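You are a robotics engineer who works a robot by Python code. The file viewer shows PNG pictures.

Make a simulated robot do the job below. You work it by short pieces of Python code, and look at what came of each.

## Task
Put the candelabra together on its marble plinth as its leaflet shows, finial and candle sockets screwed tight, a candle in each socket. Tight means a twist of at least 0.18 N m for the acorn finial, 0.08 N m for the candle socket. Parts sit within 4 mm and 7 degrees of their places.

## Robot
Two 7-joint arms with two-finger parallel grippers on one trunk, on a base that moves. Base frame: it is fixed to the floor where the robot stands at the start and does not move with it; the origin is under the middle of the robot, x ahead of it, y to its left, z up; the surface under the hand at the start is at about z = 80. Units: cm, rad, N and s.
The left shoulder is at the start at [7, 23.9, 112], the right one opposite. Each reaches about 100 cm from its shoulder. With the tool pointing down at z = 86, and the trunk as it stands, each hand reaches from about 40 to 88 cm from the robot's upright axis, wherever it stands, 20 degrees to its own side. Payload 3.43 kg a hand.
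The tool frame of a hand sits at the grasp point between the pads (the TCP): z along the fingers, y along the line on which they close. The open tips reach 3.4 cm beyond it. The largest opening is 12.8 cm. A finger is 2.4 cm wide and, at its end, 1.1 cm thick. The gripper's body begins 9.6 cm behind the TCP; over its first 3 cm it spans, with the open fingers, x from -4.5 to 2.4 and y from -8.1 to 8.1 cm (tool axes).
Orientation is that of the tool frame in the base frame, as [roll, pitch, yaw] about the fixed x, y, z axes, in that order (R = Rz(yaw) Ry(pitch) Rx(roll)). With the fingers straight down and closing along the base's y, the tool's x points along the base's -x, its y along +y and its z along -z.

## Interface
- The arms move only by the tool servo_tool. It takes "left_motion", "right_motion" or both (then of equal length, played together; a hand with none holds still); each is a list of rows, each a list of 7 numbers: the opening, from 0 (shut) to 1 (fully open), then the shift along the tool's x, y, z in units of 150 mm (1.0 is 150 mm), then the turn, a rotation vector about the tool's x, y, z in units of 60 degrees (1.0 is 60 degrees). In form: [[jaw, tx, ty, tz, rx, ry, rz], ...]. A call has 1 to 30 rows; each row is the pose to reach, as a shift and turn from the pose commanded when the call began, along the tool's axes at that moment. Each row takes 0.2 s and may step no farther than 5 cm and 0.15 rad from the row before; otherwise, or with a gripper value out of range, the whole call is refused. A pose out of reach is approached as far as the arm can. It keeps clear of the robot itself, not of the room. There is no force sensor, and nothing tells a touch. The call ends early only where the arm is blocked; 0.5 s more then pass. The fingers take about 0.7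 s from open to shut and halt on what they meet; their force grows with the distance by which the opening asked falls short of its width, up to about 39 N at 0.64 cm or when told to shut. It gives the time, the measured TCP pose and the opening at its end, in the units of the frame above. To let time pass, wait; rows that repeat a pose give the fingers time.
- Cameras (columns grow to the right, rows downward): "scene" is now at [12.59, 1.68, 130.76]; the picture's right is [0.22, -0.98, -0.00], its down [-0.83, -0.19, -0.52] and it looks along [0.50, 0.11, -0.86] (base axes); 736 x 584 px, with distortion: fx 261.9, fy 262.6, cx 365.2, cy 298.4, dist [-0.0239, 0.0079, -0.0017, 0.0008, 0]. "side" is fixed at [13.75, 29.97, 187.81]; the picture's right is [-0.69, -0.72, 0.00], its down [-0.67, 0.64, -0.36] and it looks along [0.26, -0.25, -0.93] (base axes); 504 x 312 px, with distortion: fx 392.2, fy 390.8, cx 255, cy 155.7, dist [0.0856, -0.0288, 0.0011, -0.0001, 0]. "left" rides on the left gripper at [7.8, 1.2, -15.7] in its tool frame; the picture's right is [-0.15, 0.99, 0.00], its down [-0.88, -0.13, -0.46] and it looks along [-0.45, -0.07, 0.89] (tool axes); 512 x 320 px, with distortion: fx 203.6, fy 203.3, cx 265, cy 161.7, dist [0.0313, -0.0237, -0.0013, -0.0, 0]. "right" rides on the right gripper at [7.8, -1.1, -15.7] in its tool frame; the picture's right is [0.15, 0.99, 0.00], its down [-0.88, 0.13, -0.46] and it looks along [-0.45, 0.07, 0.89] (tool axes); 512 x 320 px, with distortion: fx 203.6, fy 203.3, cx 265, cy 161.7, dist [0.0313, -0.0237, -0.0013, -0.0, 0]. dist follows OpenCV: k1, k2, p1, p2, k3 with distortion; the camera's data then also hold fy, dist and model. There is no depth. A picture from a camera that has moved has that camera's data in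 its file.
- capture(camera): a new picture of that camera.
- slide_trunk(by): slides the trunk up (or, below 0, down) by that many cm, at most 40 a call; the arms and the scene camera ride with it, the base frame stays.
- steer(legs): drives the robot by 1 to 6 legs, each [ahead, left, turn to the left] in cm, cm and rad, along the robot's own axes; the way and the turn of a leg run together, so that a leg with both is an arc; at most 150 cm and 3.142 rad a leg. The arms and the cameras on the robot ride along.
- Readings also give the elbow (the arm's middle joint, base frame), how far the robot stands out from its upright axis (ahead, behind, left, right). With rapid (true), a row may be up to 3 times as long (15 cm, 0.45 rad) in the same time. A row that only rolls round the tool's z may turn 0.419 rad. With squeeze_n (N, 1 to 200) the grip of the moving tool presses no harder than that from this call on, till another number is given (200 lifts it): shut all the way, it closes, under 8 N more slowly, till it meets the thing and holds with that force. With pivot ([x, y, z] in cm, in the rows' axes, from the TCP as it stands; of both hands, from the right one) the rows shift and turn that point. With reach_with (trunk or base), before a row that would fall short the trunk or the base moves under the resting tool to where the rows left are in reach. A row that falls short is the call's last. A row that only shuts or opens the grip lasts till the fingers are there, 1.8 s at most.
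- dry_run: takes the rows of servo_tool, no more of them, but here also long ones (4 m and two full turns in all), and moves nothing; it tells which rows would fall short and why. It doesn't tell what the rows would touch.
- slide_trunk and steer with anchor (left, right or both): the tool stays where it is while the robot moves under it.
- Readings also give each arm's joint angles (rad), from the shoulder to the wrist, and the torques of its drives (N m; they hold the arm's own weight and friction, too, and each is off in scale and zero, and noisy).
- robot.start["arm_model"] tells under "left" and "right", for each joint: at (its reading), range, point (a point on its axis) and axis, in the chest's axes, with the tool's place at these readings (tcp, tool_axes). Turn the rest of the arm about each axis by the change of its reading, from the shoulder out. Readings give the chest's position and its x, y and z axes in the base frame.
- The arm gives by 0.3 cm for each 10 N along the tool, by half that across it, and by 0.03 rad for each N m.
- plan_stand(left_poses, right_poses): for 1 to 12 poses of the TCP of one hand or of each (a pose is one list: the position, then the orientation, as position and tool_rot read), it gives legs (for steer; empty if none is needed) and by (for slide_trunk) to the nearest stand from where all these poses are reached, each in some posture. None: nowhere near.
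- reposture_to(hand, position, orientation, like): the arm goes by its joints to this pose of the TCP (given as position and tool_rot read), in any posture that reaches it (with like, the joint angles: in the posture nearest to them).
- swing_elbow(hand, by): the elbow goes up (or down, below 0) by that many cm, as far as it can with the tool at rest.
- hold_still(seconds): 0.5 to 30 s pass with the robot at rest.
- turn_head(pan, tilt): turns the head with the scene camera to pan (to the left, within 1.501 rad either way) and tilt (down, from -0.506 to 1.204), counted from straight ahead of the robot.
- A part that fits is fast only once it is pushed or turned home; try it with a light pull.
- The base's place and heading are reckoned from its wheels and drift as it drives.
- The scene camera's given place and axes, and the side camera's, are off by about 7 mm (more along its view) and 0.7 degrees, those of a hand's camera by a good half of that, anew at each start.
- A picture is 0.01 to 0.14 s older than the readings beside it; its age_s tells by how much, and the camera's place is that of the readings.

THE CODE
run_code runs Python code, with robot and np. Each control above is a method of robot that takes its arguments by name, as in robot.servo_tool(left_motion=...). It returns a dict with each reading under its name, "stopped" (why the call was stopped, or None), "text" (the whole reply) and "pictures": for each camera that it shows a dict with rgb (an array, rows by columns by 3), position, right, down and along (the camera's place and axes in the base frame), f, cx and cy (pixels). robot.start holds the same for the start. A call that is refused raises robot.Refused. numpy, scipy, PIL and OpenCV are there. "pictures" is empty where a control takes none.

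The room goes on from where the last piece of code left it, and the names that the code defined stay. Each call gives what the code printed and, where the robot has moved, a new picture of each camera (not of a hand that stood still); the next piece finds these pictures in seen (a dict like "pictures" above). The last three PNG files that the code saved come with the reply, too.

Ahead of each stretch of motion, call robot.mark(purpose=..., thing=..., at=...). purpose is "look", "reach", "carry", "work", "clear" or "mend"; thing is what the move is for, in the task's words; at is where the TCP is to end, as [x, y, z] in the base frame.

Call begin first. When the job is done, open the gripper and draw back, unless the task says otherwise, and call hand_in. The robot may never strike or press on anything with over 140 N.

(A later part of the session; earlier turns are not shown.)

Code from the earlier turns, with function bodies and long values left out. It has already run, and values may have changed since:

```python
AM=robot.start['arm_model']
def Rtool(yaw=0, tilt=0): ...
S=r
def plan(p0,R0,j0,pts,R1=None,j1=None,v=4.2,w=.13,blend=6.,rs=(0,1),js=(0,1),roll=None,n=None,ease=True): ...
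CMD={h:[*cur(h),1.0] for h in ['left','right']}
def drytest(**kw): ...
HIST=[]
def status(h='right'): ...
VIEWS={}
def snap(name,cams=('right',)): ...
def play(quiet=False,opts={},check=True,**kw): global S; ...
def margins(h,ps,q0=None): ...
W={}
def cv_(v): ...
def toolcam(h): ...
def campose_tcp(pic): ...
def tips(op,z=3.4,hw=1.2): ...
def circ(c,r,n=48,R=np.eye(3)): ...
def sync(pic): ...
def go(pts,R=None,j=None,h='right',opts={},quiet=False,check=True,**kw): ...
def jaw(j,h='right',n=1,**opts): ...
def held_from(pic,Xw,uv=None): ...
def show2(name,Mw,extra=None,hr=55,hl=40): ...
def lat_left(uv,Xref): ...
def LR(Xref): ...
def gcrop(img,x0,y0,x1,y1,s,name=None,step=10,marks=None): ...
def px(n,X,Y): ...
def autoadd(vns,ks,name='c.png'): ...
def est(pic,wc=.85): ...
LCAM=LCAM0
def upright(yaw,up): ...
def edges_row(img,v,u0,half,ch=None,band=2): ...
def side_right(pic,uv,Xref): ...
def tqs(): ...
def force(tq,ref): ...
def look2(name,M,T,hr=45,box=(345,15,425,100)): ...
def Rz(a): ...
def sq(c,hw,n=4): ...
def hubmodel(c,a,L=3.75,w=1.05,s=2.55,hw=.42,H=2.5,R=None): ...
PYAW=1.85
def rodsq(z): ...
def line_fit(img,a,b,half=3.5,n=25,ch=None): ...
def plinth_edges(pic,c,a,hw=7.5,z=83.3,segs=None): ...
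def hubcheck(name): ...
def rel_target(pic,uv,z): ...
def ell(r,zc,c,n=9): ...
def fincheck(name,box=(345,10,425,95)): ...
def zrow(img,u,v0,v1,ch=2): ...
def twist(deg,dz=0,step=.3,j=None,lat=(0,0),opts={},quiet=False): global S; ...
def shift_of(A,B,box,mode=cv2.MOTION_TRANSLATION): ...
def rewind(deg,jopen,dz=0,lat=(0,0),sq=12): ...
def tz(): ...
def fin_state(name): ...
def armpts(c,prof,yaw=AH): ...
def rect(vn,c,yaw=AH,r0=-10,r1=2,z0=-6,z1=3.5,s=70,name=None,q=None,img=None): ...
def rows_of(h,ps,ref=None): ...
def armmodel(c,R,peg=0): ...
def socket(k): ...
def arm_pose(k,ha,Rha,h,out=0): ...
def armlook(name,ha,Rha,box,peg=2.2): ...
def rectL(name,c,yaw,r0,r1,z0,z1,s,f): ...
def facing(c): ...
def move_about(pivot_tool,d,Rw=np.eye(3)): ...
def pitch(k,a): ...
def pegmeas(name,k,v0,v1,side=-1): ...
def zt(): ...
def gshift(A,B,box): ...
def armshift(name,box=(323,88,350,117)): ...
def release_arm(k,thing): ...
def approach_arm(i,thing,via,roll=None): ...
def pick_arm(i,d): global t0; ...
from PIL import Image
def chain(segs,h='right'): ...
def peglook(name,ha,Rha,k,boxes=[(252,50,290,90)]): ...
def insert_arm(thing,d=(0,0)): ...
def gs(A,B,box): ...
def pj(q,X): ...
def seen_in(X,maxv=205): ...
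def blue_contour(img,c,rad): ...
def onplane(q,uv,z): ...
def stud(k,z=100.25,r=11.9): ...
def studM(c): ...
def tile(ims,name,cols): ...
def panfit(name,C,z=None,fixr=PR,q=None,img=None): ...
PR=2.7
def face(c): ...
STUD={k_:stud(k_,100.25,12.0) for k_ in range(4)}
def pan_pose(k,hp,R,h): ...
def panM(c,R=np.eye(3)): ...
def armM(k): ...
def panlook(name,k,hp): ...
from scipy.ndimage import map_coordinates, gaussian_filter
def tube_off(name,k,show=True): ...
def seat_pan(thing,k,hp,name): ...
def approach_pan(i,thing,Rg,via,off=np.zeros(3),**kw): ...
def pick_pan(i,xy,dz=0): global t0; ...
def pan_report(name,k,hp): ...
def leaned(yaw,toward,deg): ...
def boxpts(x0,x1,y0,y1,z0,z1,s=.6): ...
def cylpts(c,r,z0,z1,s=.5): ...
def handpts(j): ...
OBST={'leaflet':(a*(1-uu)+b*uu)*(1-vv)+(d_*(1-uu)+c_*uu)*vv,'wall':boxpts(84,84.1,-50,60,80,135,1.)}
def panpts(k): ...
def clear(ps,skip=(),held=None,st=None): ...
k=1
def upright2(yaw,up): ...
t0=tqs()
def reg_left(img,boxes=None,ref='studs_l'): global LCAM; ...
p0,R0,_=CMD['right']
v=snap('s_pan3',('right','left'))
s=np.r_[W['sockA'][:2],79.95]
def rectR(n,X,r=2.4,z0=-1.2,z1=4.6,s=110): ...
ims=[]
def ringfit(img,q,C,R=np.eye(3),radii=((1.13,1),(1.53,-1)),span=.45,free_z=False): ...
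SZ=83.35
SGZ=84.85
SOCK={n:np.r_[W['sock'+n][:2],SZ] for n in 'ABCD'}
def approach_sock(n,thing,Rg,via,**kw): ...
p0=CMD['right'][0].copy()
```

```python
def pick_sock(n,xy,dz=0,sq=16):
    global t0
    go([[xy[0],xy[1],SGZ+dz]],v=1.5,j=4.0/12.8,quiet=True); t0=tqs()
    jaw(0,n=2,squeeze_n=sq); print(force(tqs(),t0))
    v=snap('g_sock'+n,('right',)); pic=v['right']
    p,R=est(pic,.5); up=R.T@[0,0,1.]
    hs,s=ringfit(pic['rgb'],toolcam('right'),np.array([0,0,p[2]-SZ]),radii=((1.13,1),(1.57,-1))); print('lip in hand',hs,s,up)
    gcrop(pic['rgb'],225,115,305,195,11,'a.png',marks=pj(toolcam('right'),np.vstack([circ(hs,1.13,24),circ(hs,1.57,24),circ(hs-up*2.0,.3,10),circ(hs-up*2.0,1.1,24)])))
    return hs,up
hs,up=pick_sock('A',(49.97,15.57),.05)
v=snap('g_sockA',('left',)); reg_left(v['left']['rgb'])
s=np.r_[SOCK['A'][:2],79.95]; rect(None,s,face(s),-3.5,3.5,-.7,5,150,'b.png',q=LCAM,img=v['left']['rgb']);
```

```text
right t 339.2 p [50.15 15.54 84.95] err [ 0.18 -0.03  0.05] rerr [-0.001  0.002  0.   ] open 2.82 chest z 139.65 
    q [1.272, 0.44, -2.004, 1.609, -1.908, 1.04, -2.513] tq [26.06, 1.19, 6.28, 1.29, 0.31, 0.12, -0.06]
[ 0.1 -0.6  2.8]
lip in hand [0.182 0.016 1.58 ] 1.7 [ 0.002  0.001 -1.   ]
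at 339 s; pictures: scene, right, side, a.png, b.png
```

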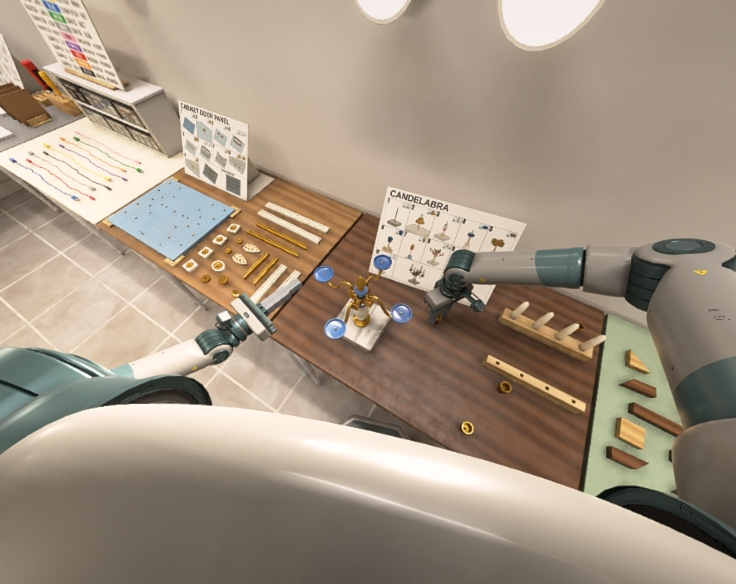

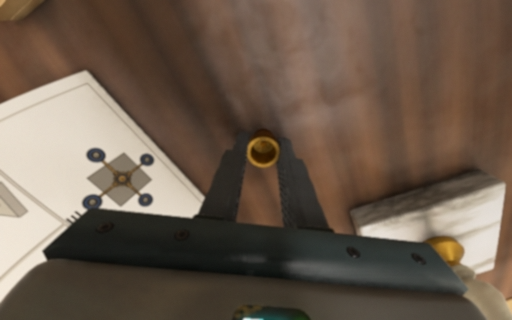

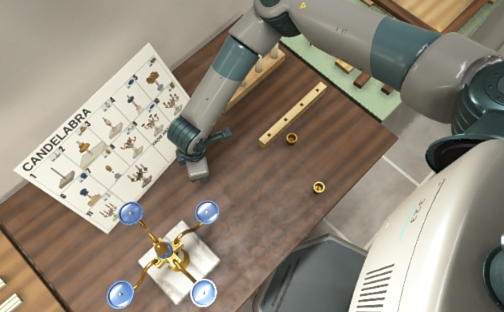

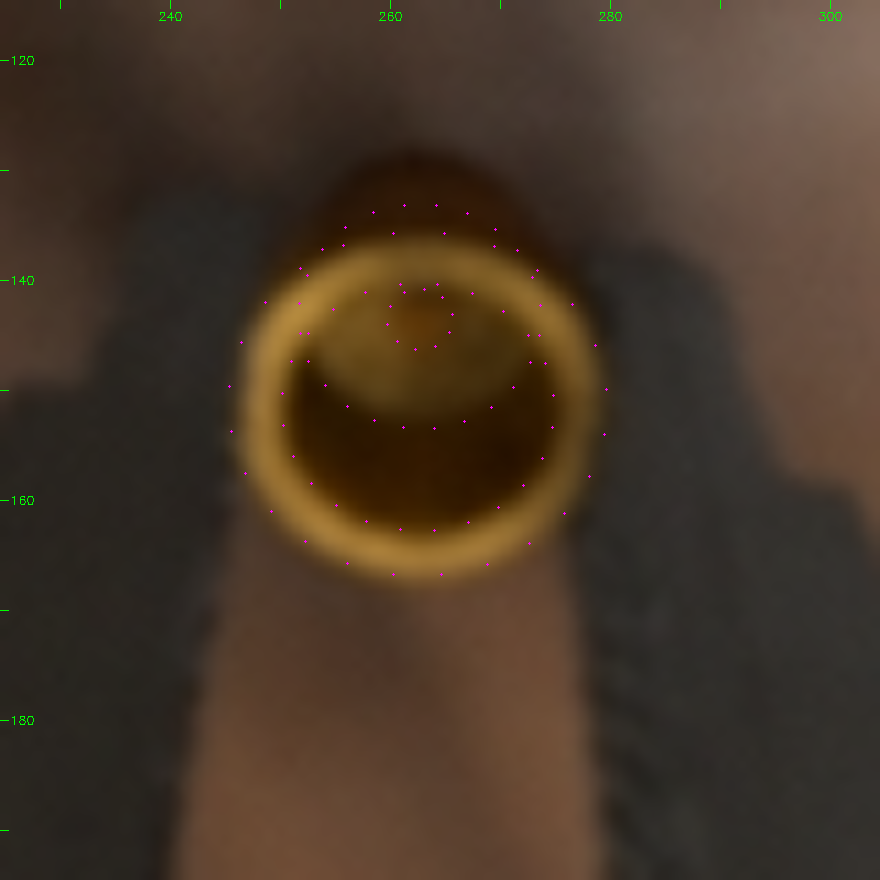

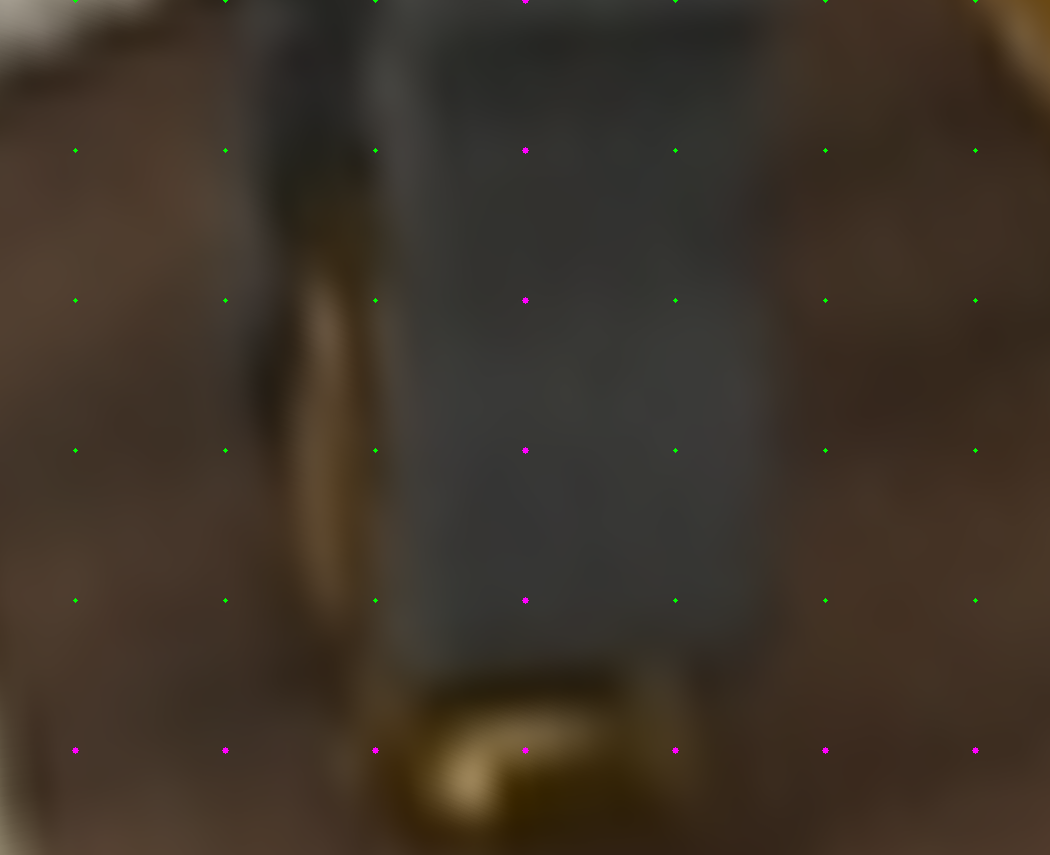

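```python
def sock_pose(k,hs,up,R,h):
    "TCP place with the socket's foot h above the stud's tip"
    return STUD[k]+[0,0,h]-R@(hs-up*3.4)
def HS(hs): return (2.85,hs+cylpts((0,0),1.5,0,3.4))
def socklook(name,k,hs,up):
    v=snap(name,('right','left')); print(reg_left(v['left']['rgb'])); pic=v['right']
    p,R=campose_tcp(pic); q=cv_(name+'_r')
    h2,s=ringfit(pic['rgb'],toolcam('right'),hs,radii=((1.13,1),(1.55,-1)),span=.27); f=p+R@(h2-up*3.4)
    print('lip in hand',h2,s,'foot - stud (cam)',f-STUD[k],'(tcp)',pic['tcp'][0]+pic['tcp'][1]@(h2-up*3.4)-STUD[k],'rg',LR(STUD[k])[1].round(2))
    try:
        X,e,uv=panfit(name+'_r',np.r_[STUD[k][:2],99.87],99.87,PR); print('pan centre - stud',(X-STUD[k])[:2].round(3),e,len(uv),'foot - pan',(f-X)[:2].round(3))
    except Exception as e_: X=np.r_[STUD[k][:2],99.87]; print('no pan fit')
    o=tube_off(name+'_r',k,False); tg=Rz(PYAW+90*k)[:,1]
    if len(o) and (o[:,0]>7.5).any(): to=np.median(o[o[:,0]>7.5,2]); print('tube',np.round(o[o[:,0]>5,2],2),'tangential off',round((f-stud(k,100.25,12))@tg-to,3),'tg',tg.round(2))
    M=np.vstack([circ(p+R@h2,1.55,24),circ(p+R@(h2-up*2.25),.3,10),circ(X,PR,48),armM(k)])
    gcrop(pic['rgb'],215,80,315,190,10,'a.png',marks=pj(q,M))
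    s=np.r_[STUD[k][:2],98.75]; rect(None,s,face(s),-3.2,3.2,-.3,5.6,190,'b.png',q=LCAM,img=v['left']['rgb'])
    return v
k=1; Rg=upright2(100,up); ph=sock_pose(k,hs,up,Rg,.4); p0=CMD['right'][0].copy()
ps=chain([([p0+[0,0,6],[48.5,22,104],[46,36,109.5],[41,46,109.5],ph+[.6,0,2.2]],Rg,None,dict(blend=4,rs=(.3,.92))),([ph+[0,0,.8],ph],None,None,dict(v=.8,blend=.5,ease=False))])
cl=clear(ps,held=HS(hs)); print(len(ps),cl)
assert all(d>1.5 for n,(d,i) in cl.items() if n not in('stud1','pan1'))
robot.mark(purpose='carry',thing='first candle socket',at=list(map(float,sock_pose(k,hs,up,Rg,-1.0))))
play(right=ps); t0=tqs()
v=socklook('h_sockA',k,hs,up)
```

```text
18 {'stud0': (3.4, 9), 'arm1': (2.3, 17), 'stud1': (0.6, 17), 'pan0': (2.8, 8), 'pan1': (0.8, 17)}
Traceback (most recent call last):
  File "code136", line 24, in <module>
    play(right=ps); t0=tqs()
    ~~~~^^^^^^^^^^
  File "code11", line 9, in play
    if not t.startswith('every row'): raise RuntimeError('dry run: '+t)
                                      ^^^^^^^^^^^^^^^^^^^^^^^^^^^^^^^^^
RuntimeError: dry run: right hand would fall short: row 13, 14, 15 (row 13: joint 7 at its end (1 is at the shoulder); short by 3.8 cm and 0.087 rad; another posture of the arm reaches the last pose; with reach_with the robot looks for a place from which the rows are in reach)
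at 339 s; pictures: scene, side
```

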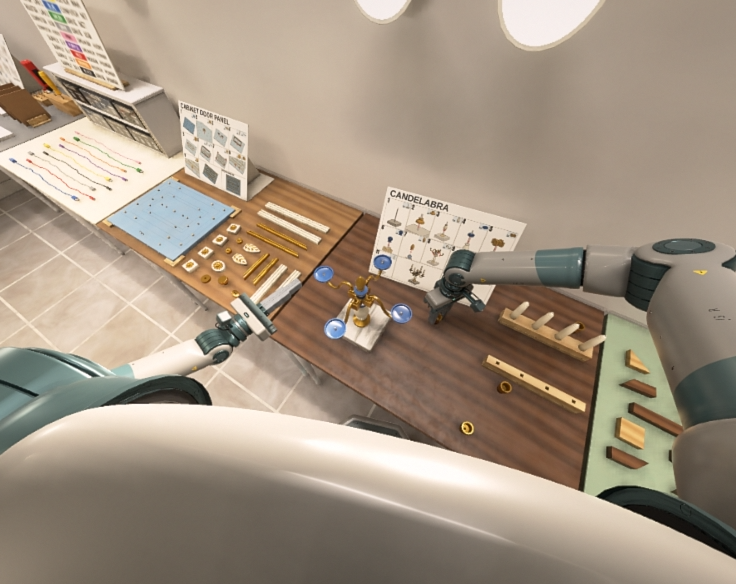

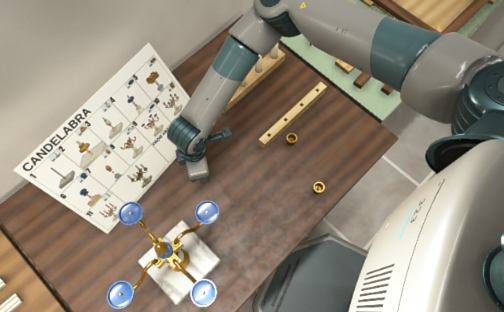

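```python
for hd in [97,94,91,88]:
    Rg=upright2(hd,up); ph=sock_pose(k,hs,up,Rg,.4)
    ps=chain([([p0+[0,0,6],[48.5,22,104],[46,36,109.5],[41,46,109.5],ph+[.6,0,2.2]],Rg,None,dict(blend=4,rs=(.35,1))),([ph+[0,0,.8],ph],None,None,dict(v=.8,blend=.5,ease=False))])
    t=drytest(right=ps+[(ph-[0,0,2],Rg@Rz(-3),0)]); print(hd,t[:80])
    if t.startswith('every'): break
play(right=ps); t0=tqs()
v=socklook('h_sockA',k,hs,up)
```

```text
97 every row is in reach
right t 343.5 p [ 35.53  47.53 105.6 ] err [ 0.01 -0.1  -0.03] rerr [0.    0.001 0.004] open 2.82 chest z 139.51 
    q [1.52, -0.244, -1.798, 1.29, -1.56, 1.351, -2.944] tq [27.96, -1.55, 7.38, -0.15, 0.32, 0.15, -0.1]
[ 0.39 -0.24]
lip in hand [0.113 0.038 1.58 ] 1.61 foot - stud (cam) [ 0.083 -0.144  0.301] (tcp) [-0.02  -0.029  0.371] rg [-0.29 -0.96  0.  ]
pan centre - stud [-0.019 -0.098] 0.009 23 foot - pan [ 0.103 -0.045]
tube [ 0.    0.01  0.    0.04  0.04  0.04  0.04  0.03 -0.   -0.25] tangential off -0.123 tg [-1.   -0.03  0.  ]
at 343 s; pictures: scene, right, side, a.png, b.png
```

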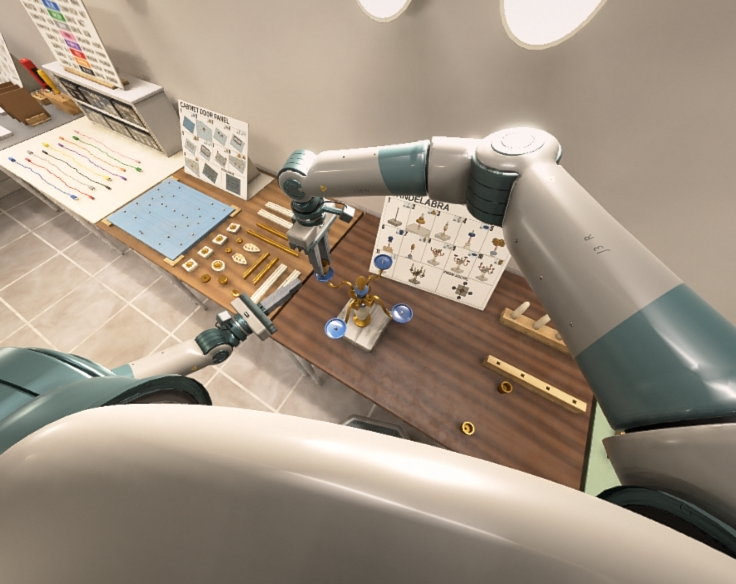

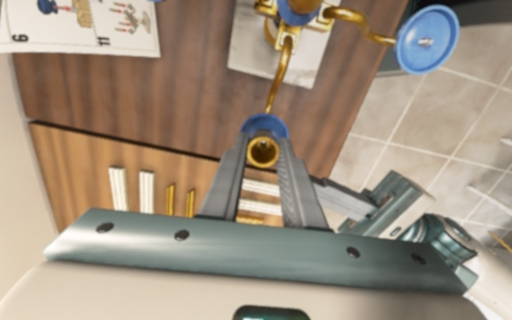

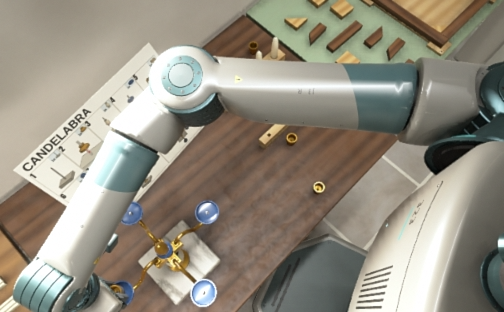

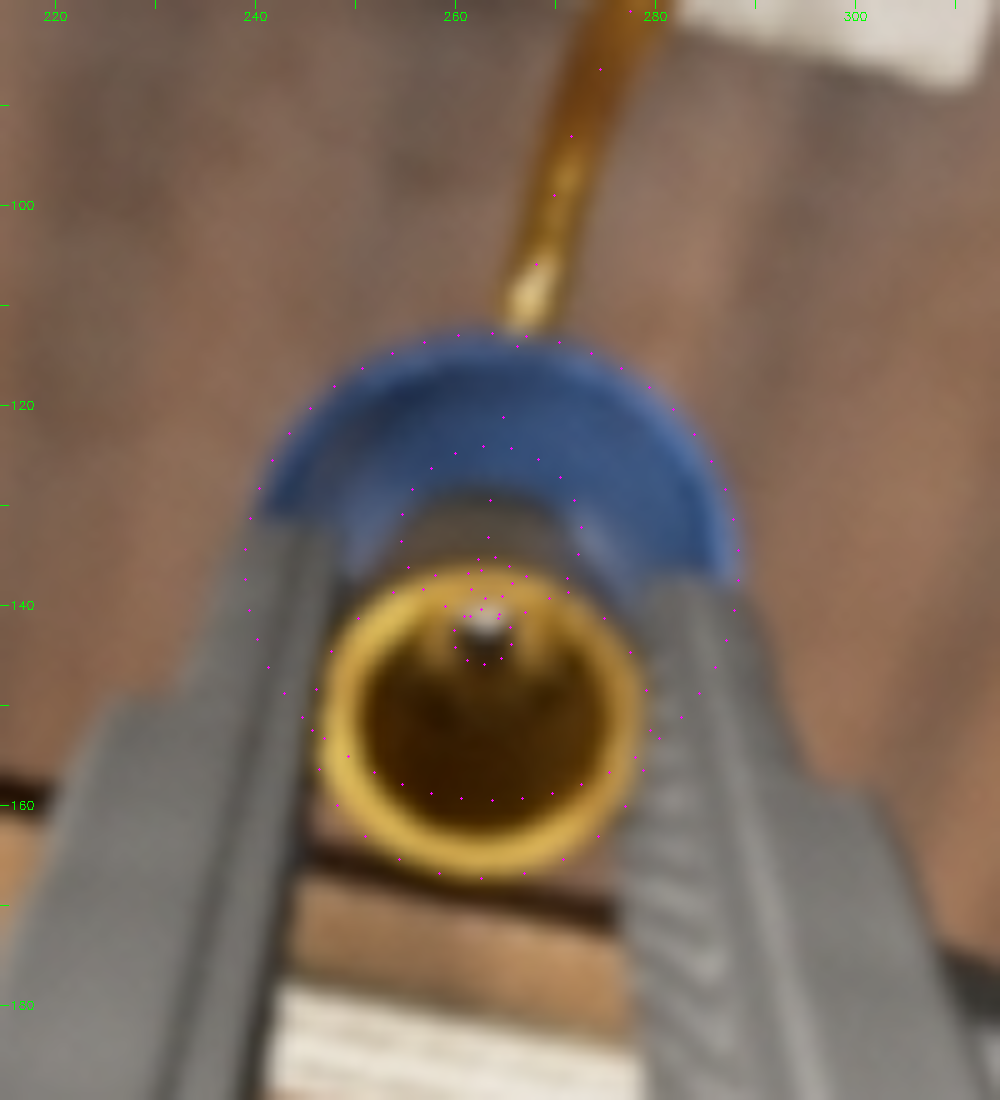

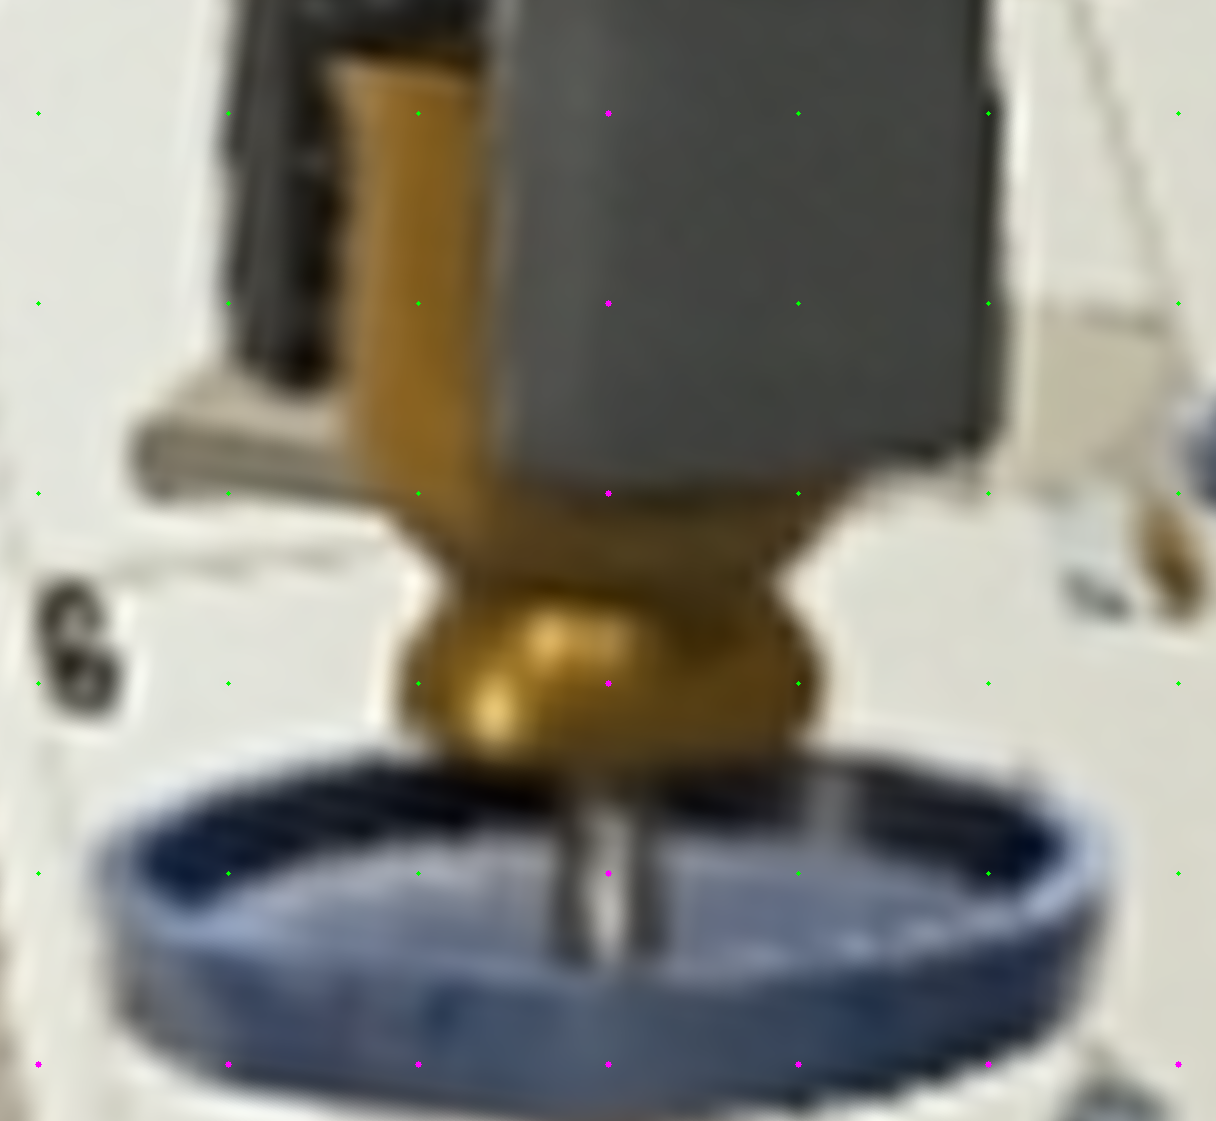

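```python
p0=CMD['right'][0].copy()
go([p0+[-.09,.03,-.05],p0+[-.09,.03,-.12],p0+[-.09,.03,-.8]],n=4,ease=False,blend=.03)
v=socklook('h_sockAb',k,hs,up); print(force(tqs(),t0))
```

```text
right t 344.7 p [ 35.39  47.65 104.87] err [-0.04 -0.01  0.04] rerr [0.    0.001 0.004] open 2.82 chest z 139.51 
    q [1.508, -0.248, -1.806, 1.281, -1.569, 1.342, -2.948] tq [27.59, -1.6, 7.38, -1.22, 0.23, 0.17, -0.22]
[ 0.4  -0.27]
lip in hand [0.123 0.036 1.58 ] 1.62 foot - stud (cam) [-0.037  0.041 -0.359] (tcp) [-0.156  0.081 -0.359] rg [-0.29 -0.96  0.  ]
pan centre - stud [-0.078  0.084] 0.006 22 foot - pan [ 0.042 -0.043]
tube [ 0.07  0.07  0.08  0.08  0.09  0.08  0.08  0.09  0.04 -0.24] tangential off -0.055 tg [-1.   -0.03  0.  ]
[-0.6 -0.2  0.6]
at 345 s; pictures: scene, right, side, a.png, b.png
```

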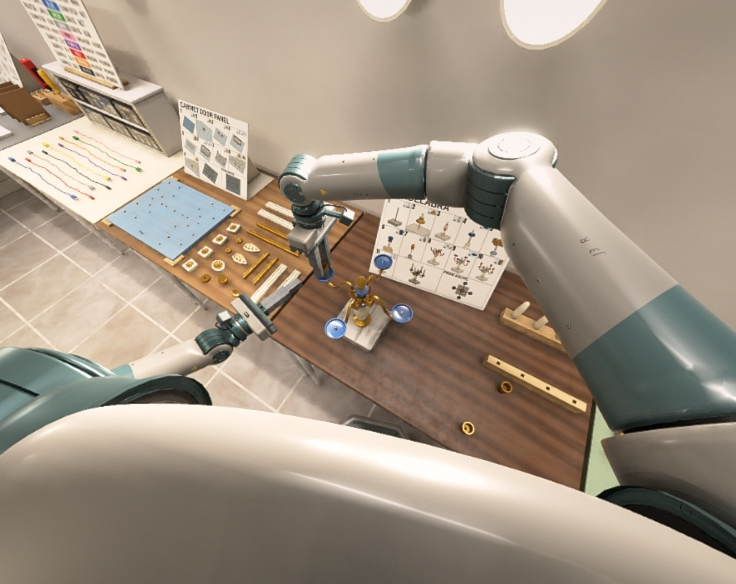

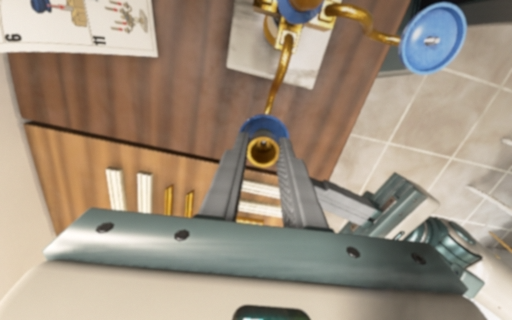

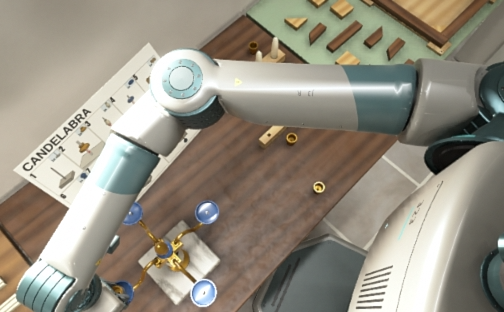

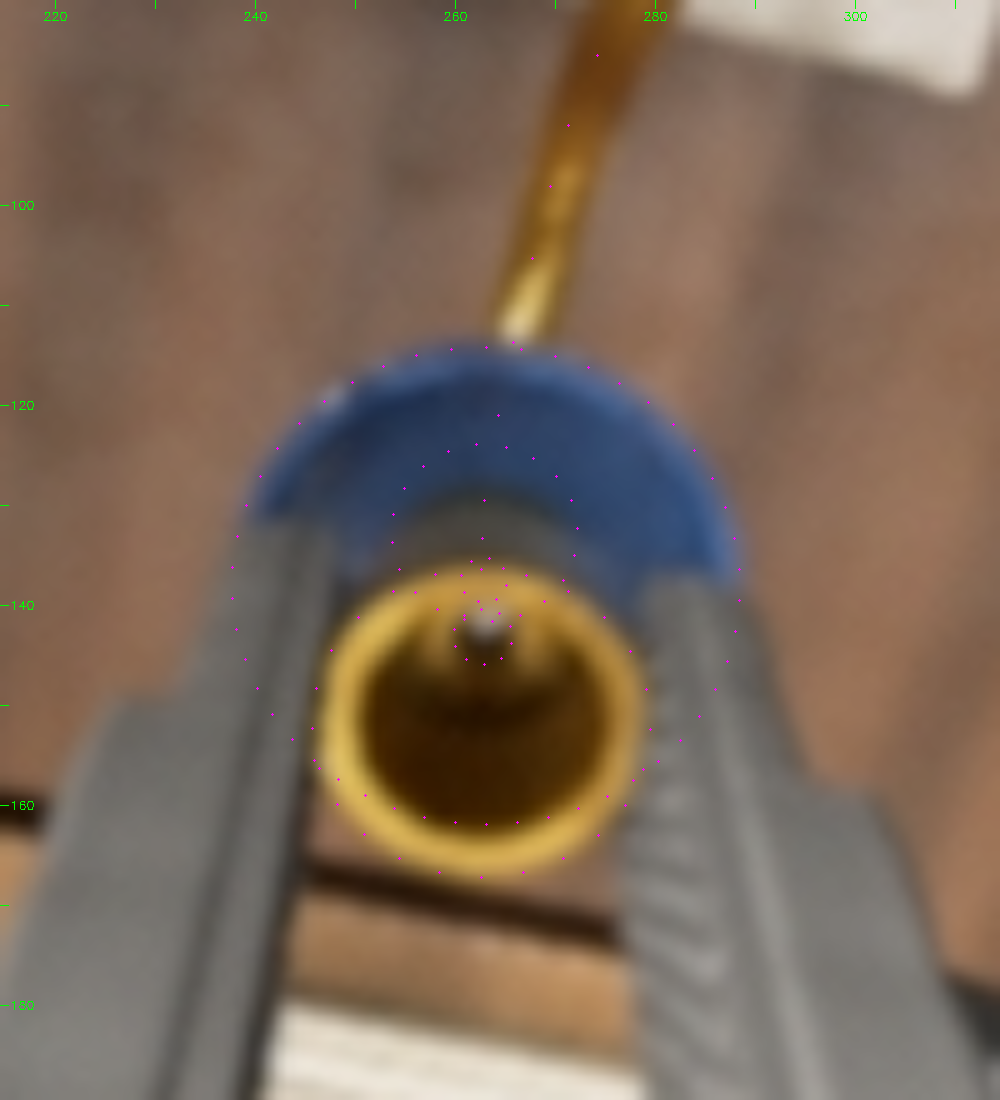

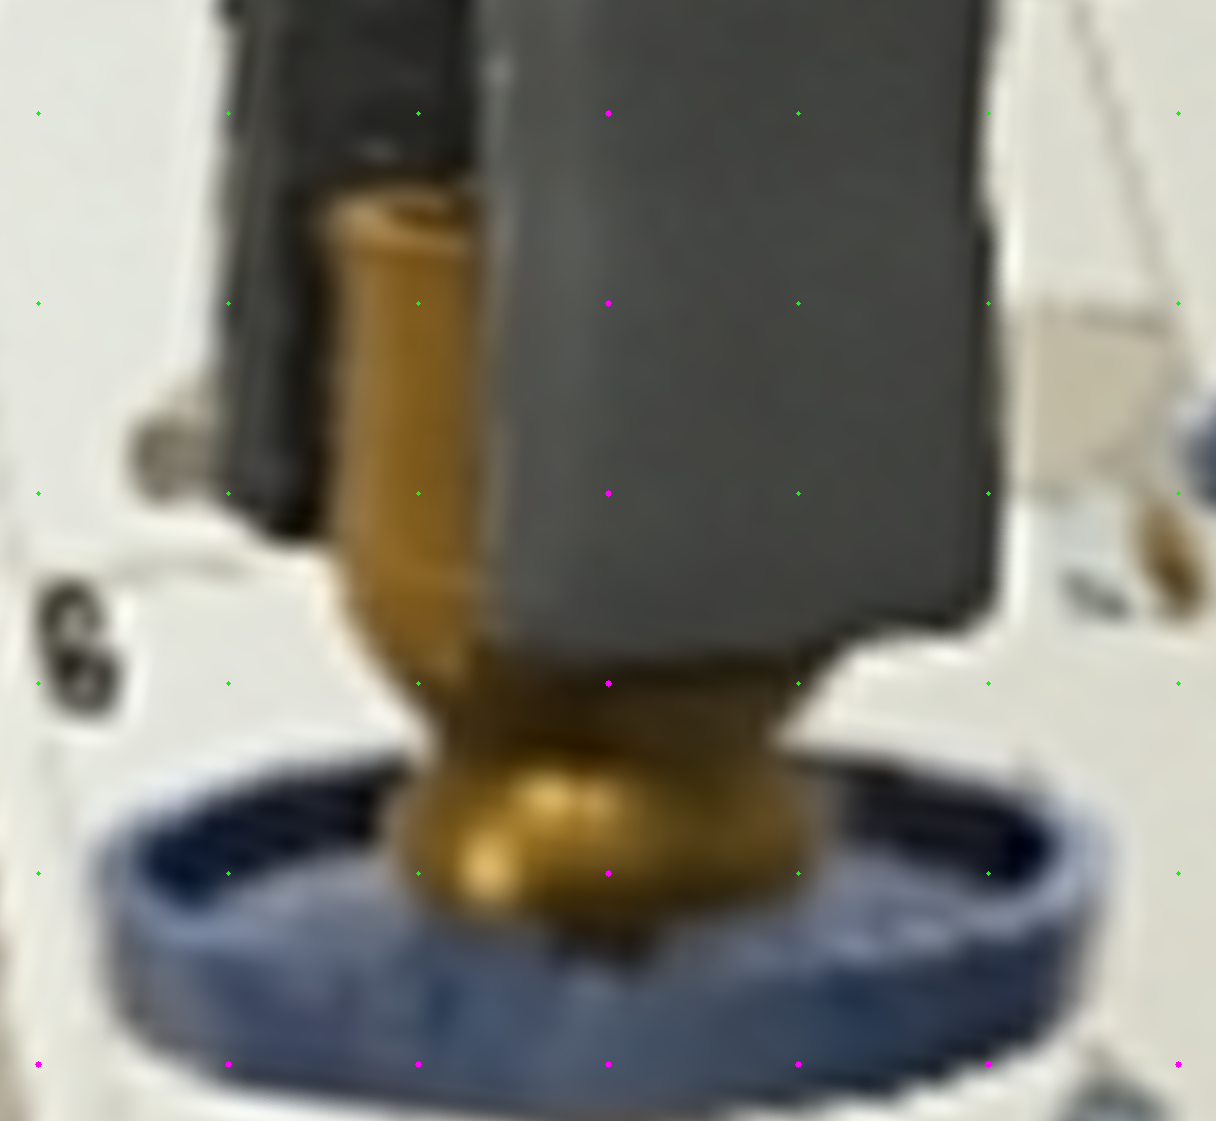

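```python
p0=CMD['right'][0].copy()
go([p0+[-.02,0.0,-.75]],n=3,ease=False)
print(force(tqs(),t0))
v=socklook('h_sockAc',k,hs,up)
```

```text
right t 345.5 p [ 35.38  47.72 104.4 ] err [-0.03  0.06  0.32] rerr [0.    0.001 0.004] open 2.82 chest z 139.56 
    q [1.503, -0.251, -1.81, 1.278, -1.573, 1.339, -2.948] tq [24.12, 0.8, 3.94, -0.5, 0.59, 1.08, -0.07]
[-0.7  4.   7.4]
[ 0.37 -0.3 ]
lip in hand [0.079 0.049 1.58 ] 1.48 foot - stud (cam) [-0.163  0.204 -0.813] (tcp) [-0.184  0.192 -0.83 ] rg [-0.29 -0.96  0.  ]
pan centre - stud [-0.142  0.093] 0.013 22 foot - pan [-0.02   0.111]
tube [ 0.08  0.08  0.07  0.07  0.07  0.09  0.08  0.1   0.05 -0.19] tangential off 0.072 tg [-1.   -0.03  0.  ]
at 345 s; pictures: scene, right, side, a.png, b.png
```

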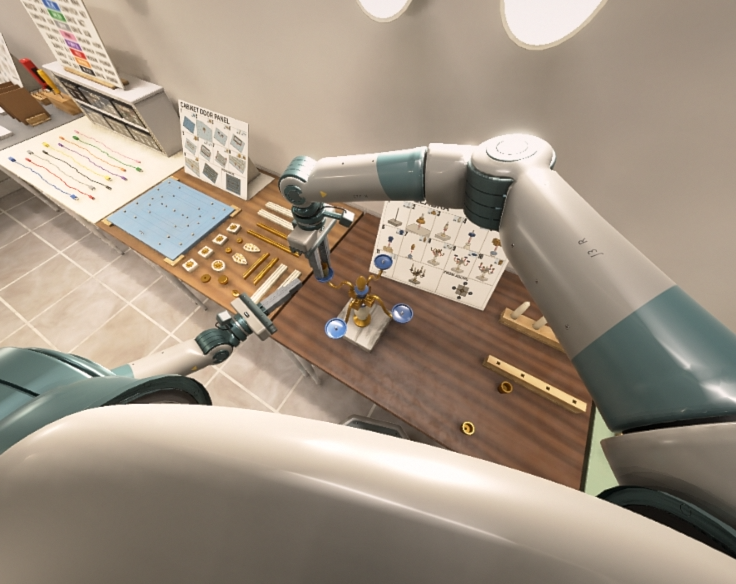

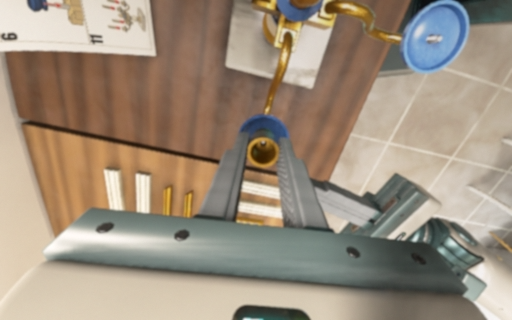

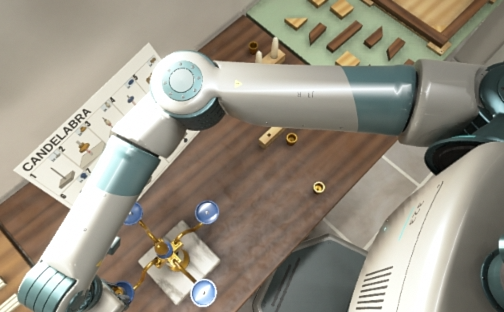

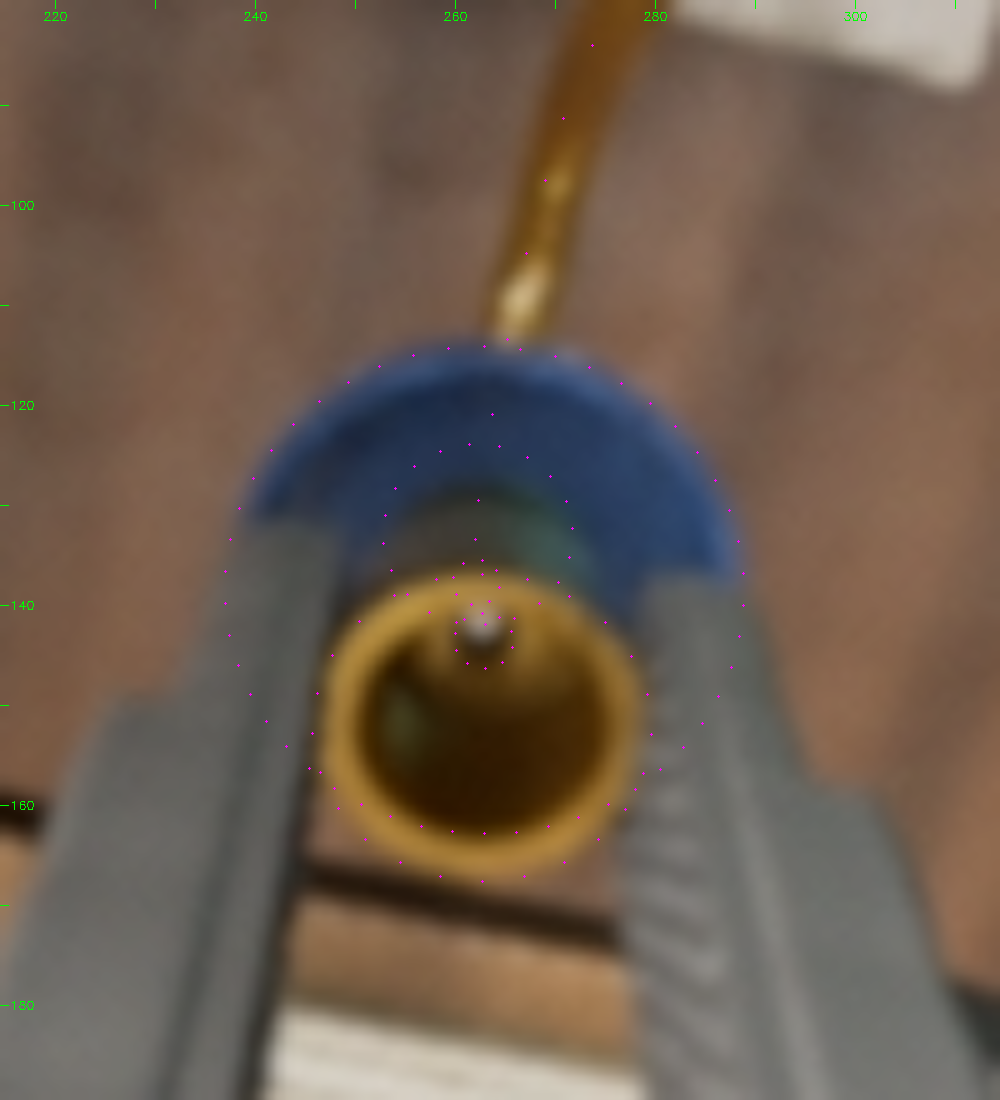

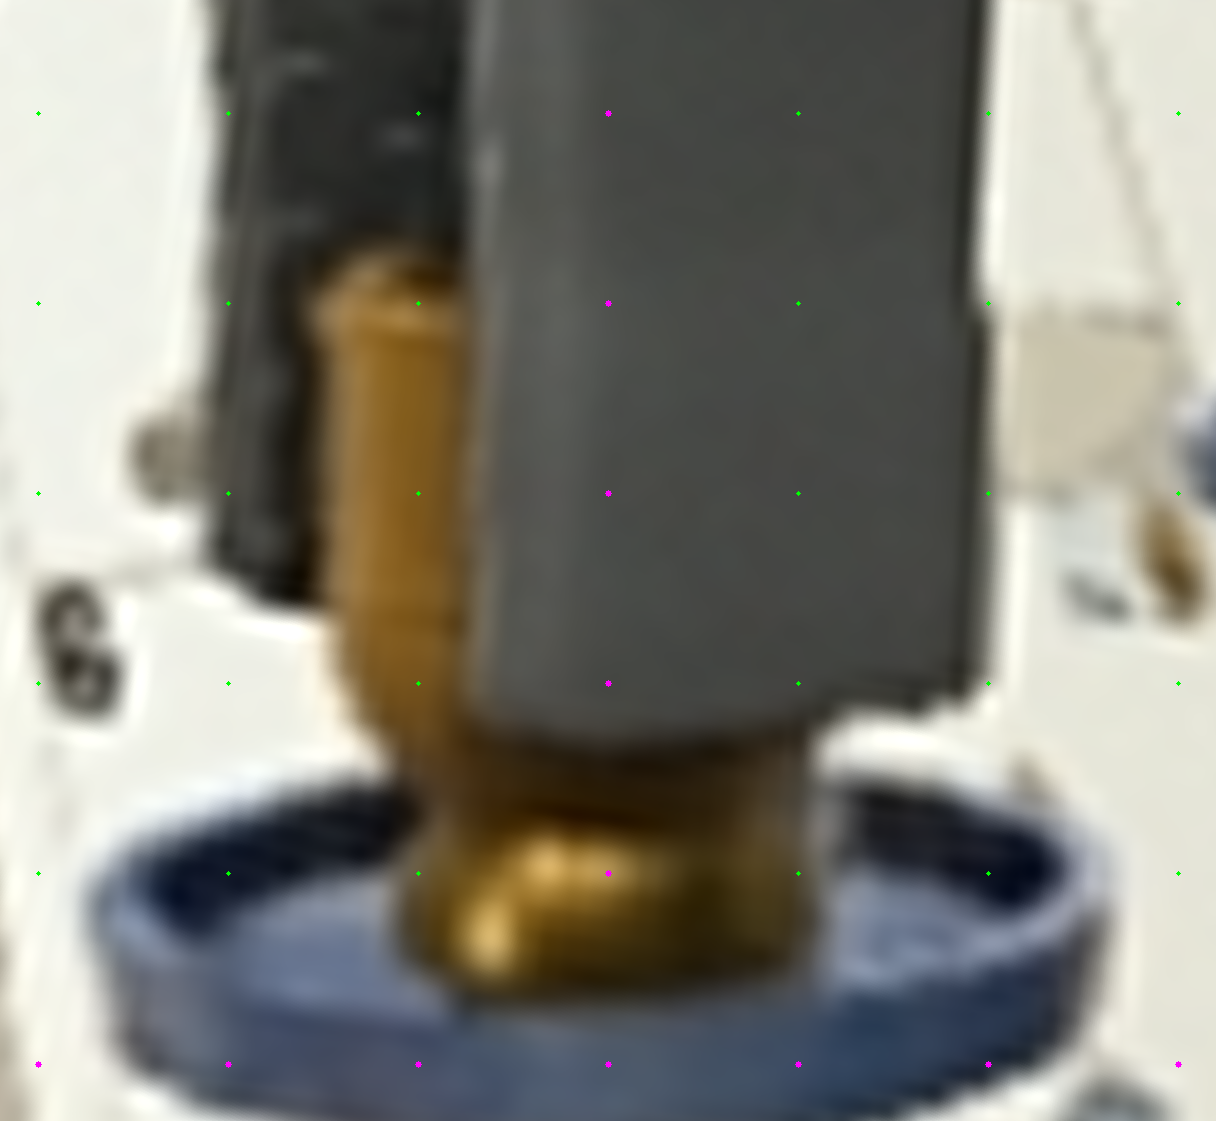

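```python
def twist2(deg,dz=0,step=.36,ecc=(0,0),lat=(0,0),j=None,opts={},dz0=0,quiet=False):
    "clockwise about a line parallel to the tool's axis through ecc (tool x,y)"
    global S
    p0,R0,j0=CMD['right']; n=max(1,int(np.ceil(abs(np.radians(deg))/step))); j=j0 if j is None else j; e=np.r_[ecc[0],ecc[1],0]
    ps=[]; rows=[]
    for i in range(n):
        f=(i+1)/n; R=R0@Rz(deg*f); g=min(1,(i+1)/2)
        p=p0+R0@e-R@e+np.r_[np.array(lat)*g,dz*f+dz0*g]; ps.append((p,R,j))
        rows.append([float(j)]+list(map(float,R0.T@(p-p0)/15))+[0.,0.,float(deg*f/60)])
    S=robot.servo_tool(right_motion=rows,**opts); CMD['right']=list(ps[-1])
    HIST.append(({h:list(CMD[h]) for h in CMD},{k:v for k,v in S.items() if k!='pictures'}))
    if S['stopped'] or 'short' in S['text']: print(S['text']); raise RuntimeError('stopped')
    if not quiet: status()
def sockside(name,k,f='b.png'):
    v=snap(name,('right','left')); reg_left(v['left']['rgb'])
    s=np.r_[STUD[k][:2],98.75]; return rect(None,s,face(s),-3.2,3.2,-1,5,130,f,q=LCAM,img=v['left']['rgb'])
robot.mark(purpose='work',thing='first candle socket',at=list(map(float,CMD['right'][0])))
twist2(333,dz=-.05,dz0=.15,ecc=(.1,.03),lat=(0,.05),opts=dict(squeeze_n=10))
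print(force(tqs(),t0),tz())
a=sockside('t_sockA1',k)
h2,s=ringfit(VIEWS['t_sockA1_r']['rgb'],toolcam('right'),hs,radii=((1.13,1),(1.55,-1)),span=.27); print(h2,s)
gcrop(VIEWS['t_sockA1_r']['rgb'],215,80,315,190,8,'a.png')
```

```text
right t 349.5 p [ 35.32  47.7  104.27] err [-0.04 -0.    0.09] rerr [-0.005 -0.002  0.01 ] open 2.74 chest z 139.37 
    q [1.532, -0.264, -1.852, 1.276, -1.529, 1.304, 2.859] tq [25.34, 0.16, 5.5, -0.57, 0.49, 0.41, -0.07]
[-0.5  1.2  5.2] (-0.07, 0.0104)
[0.063 0.055 1.58 ] 1.03
at 349 s; pictures: scene, right, side, b.png, a.png
```

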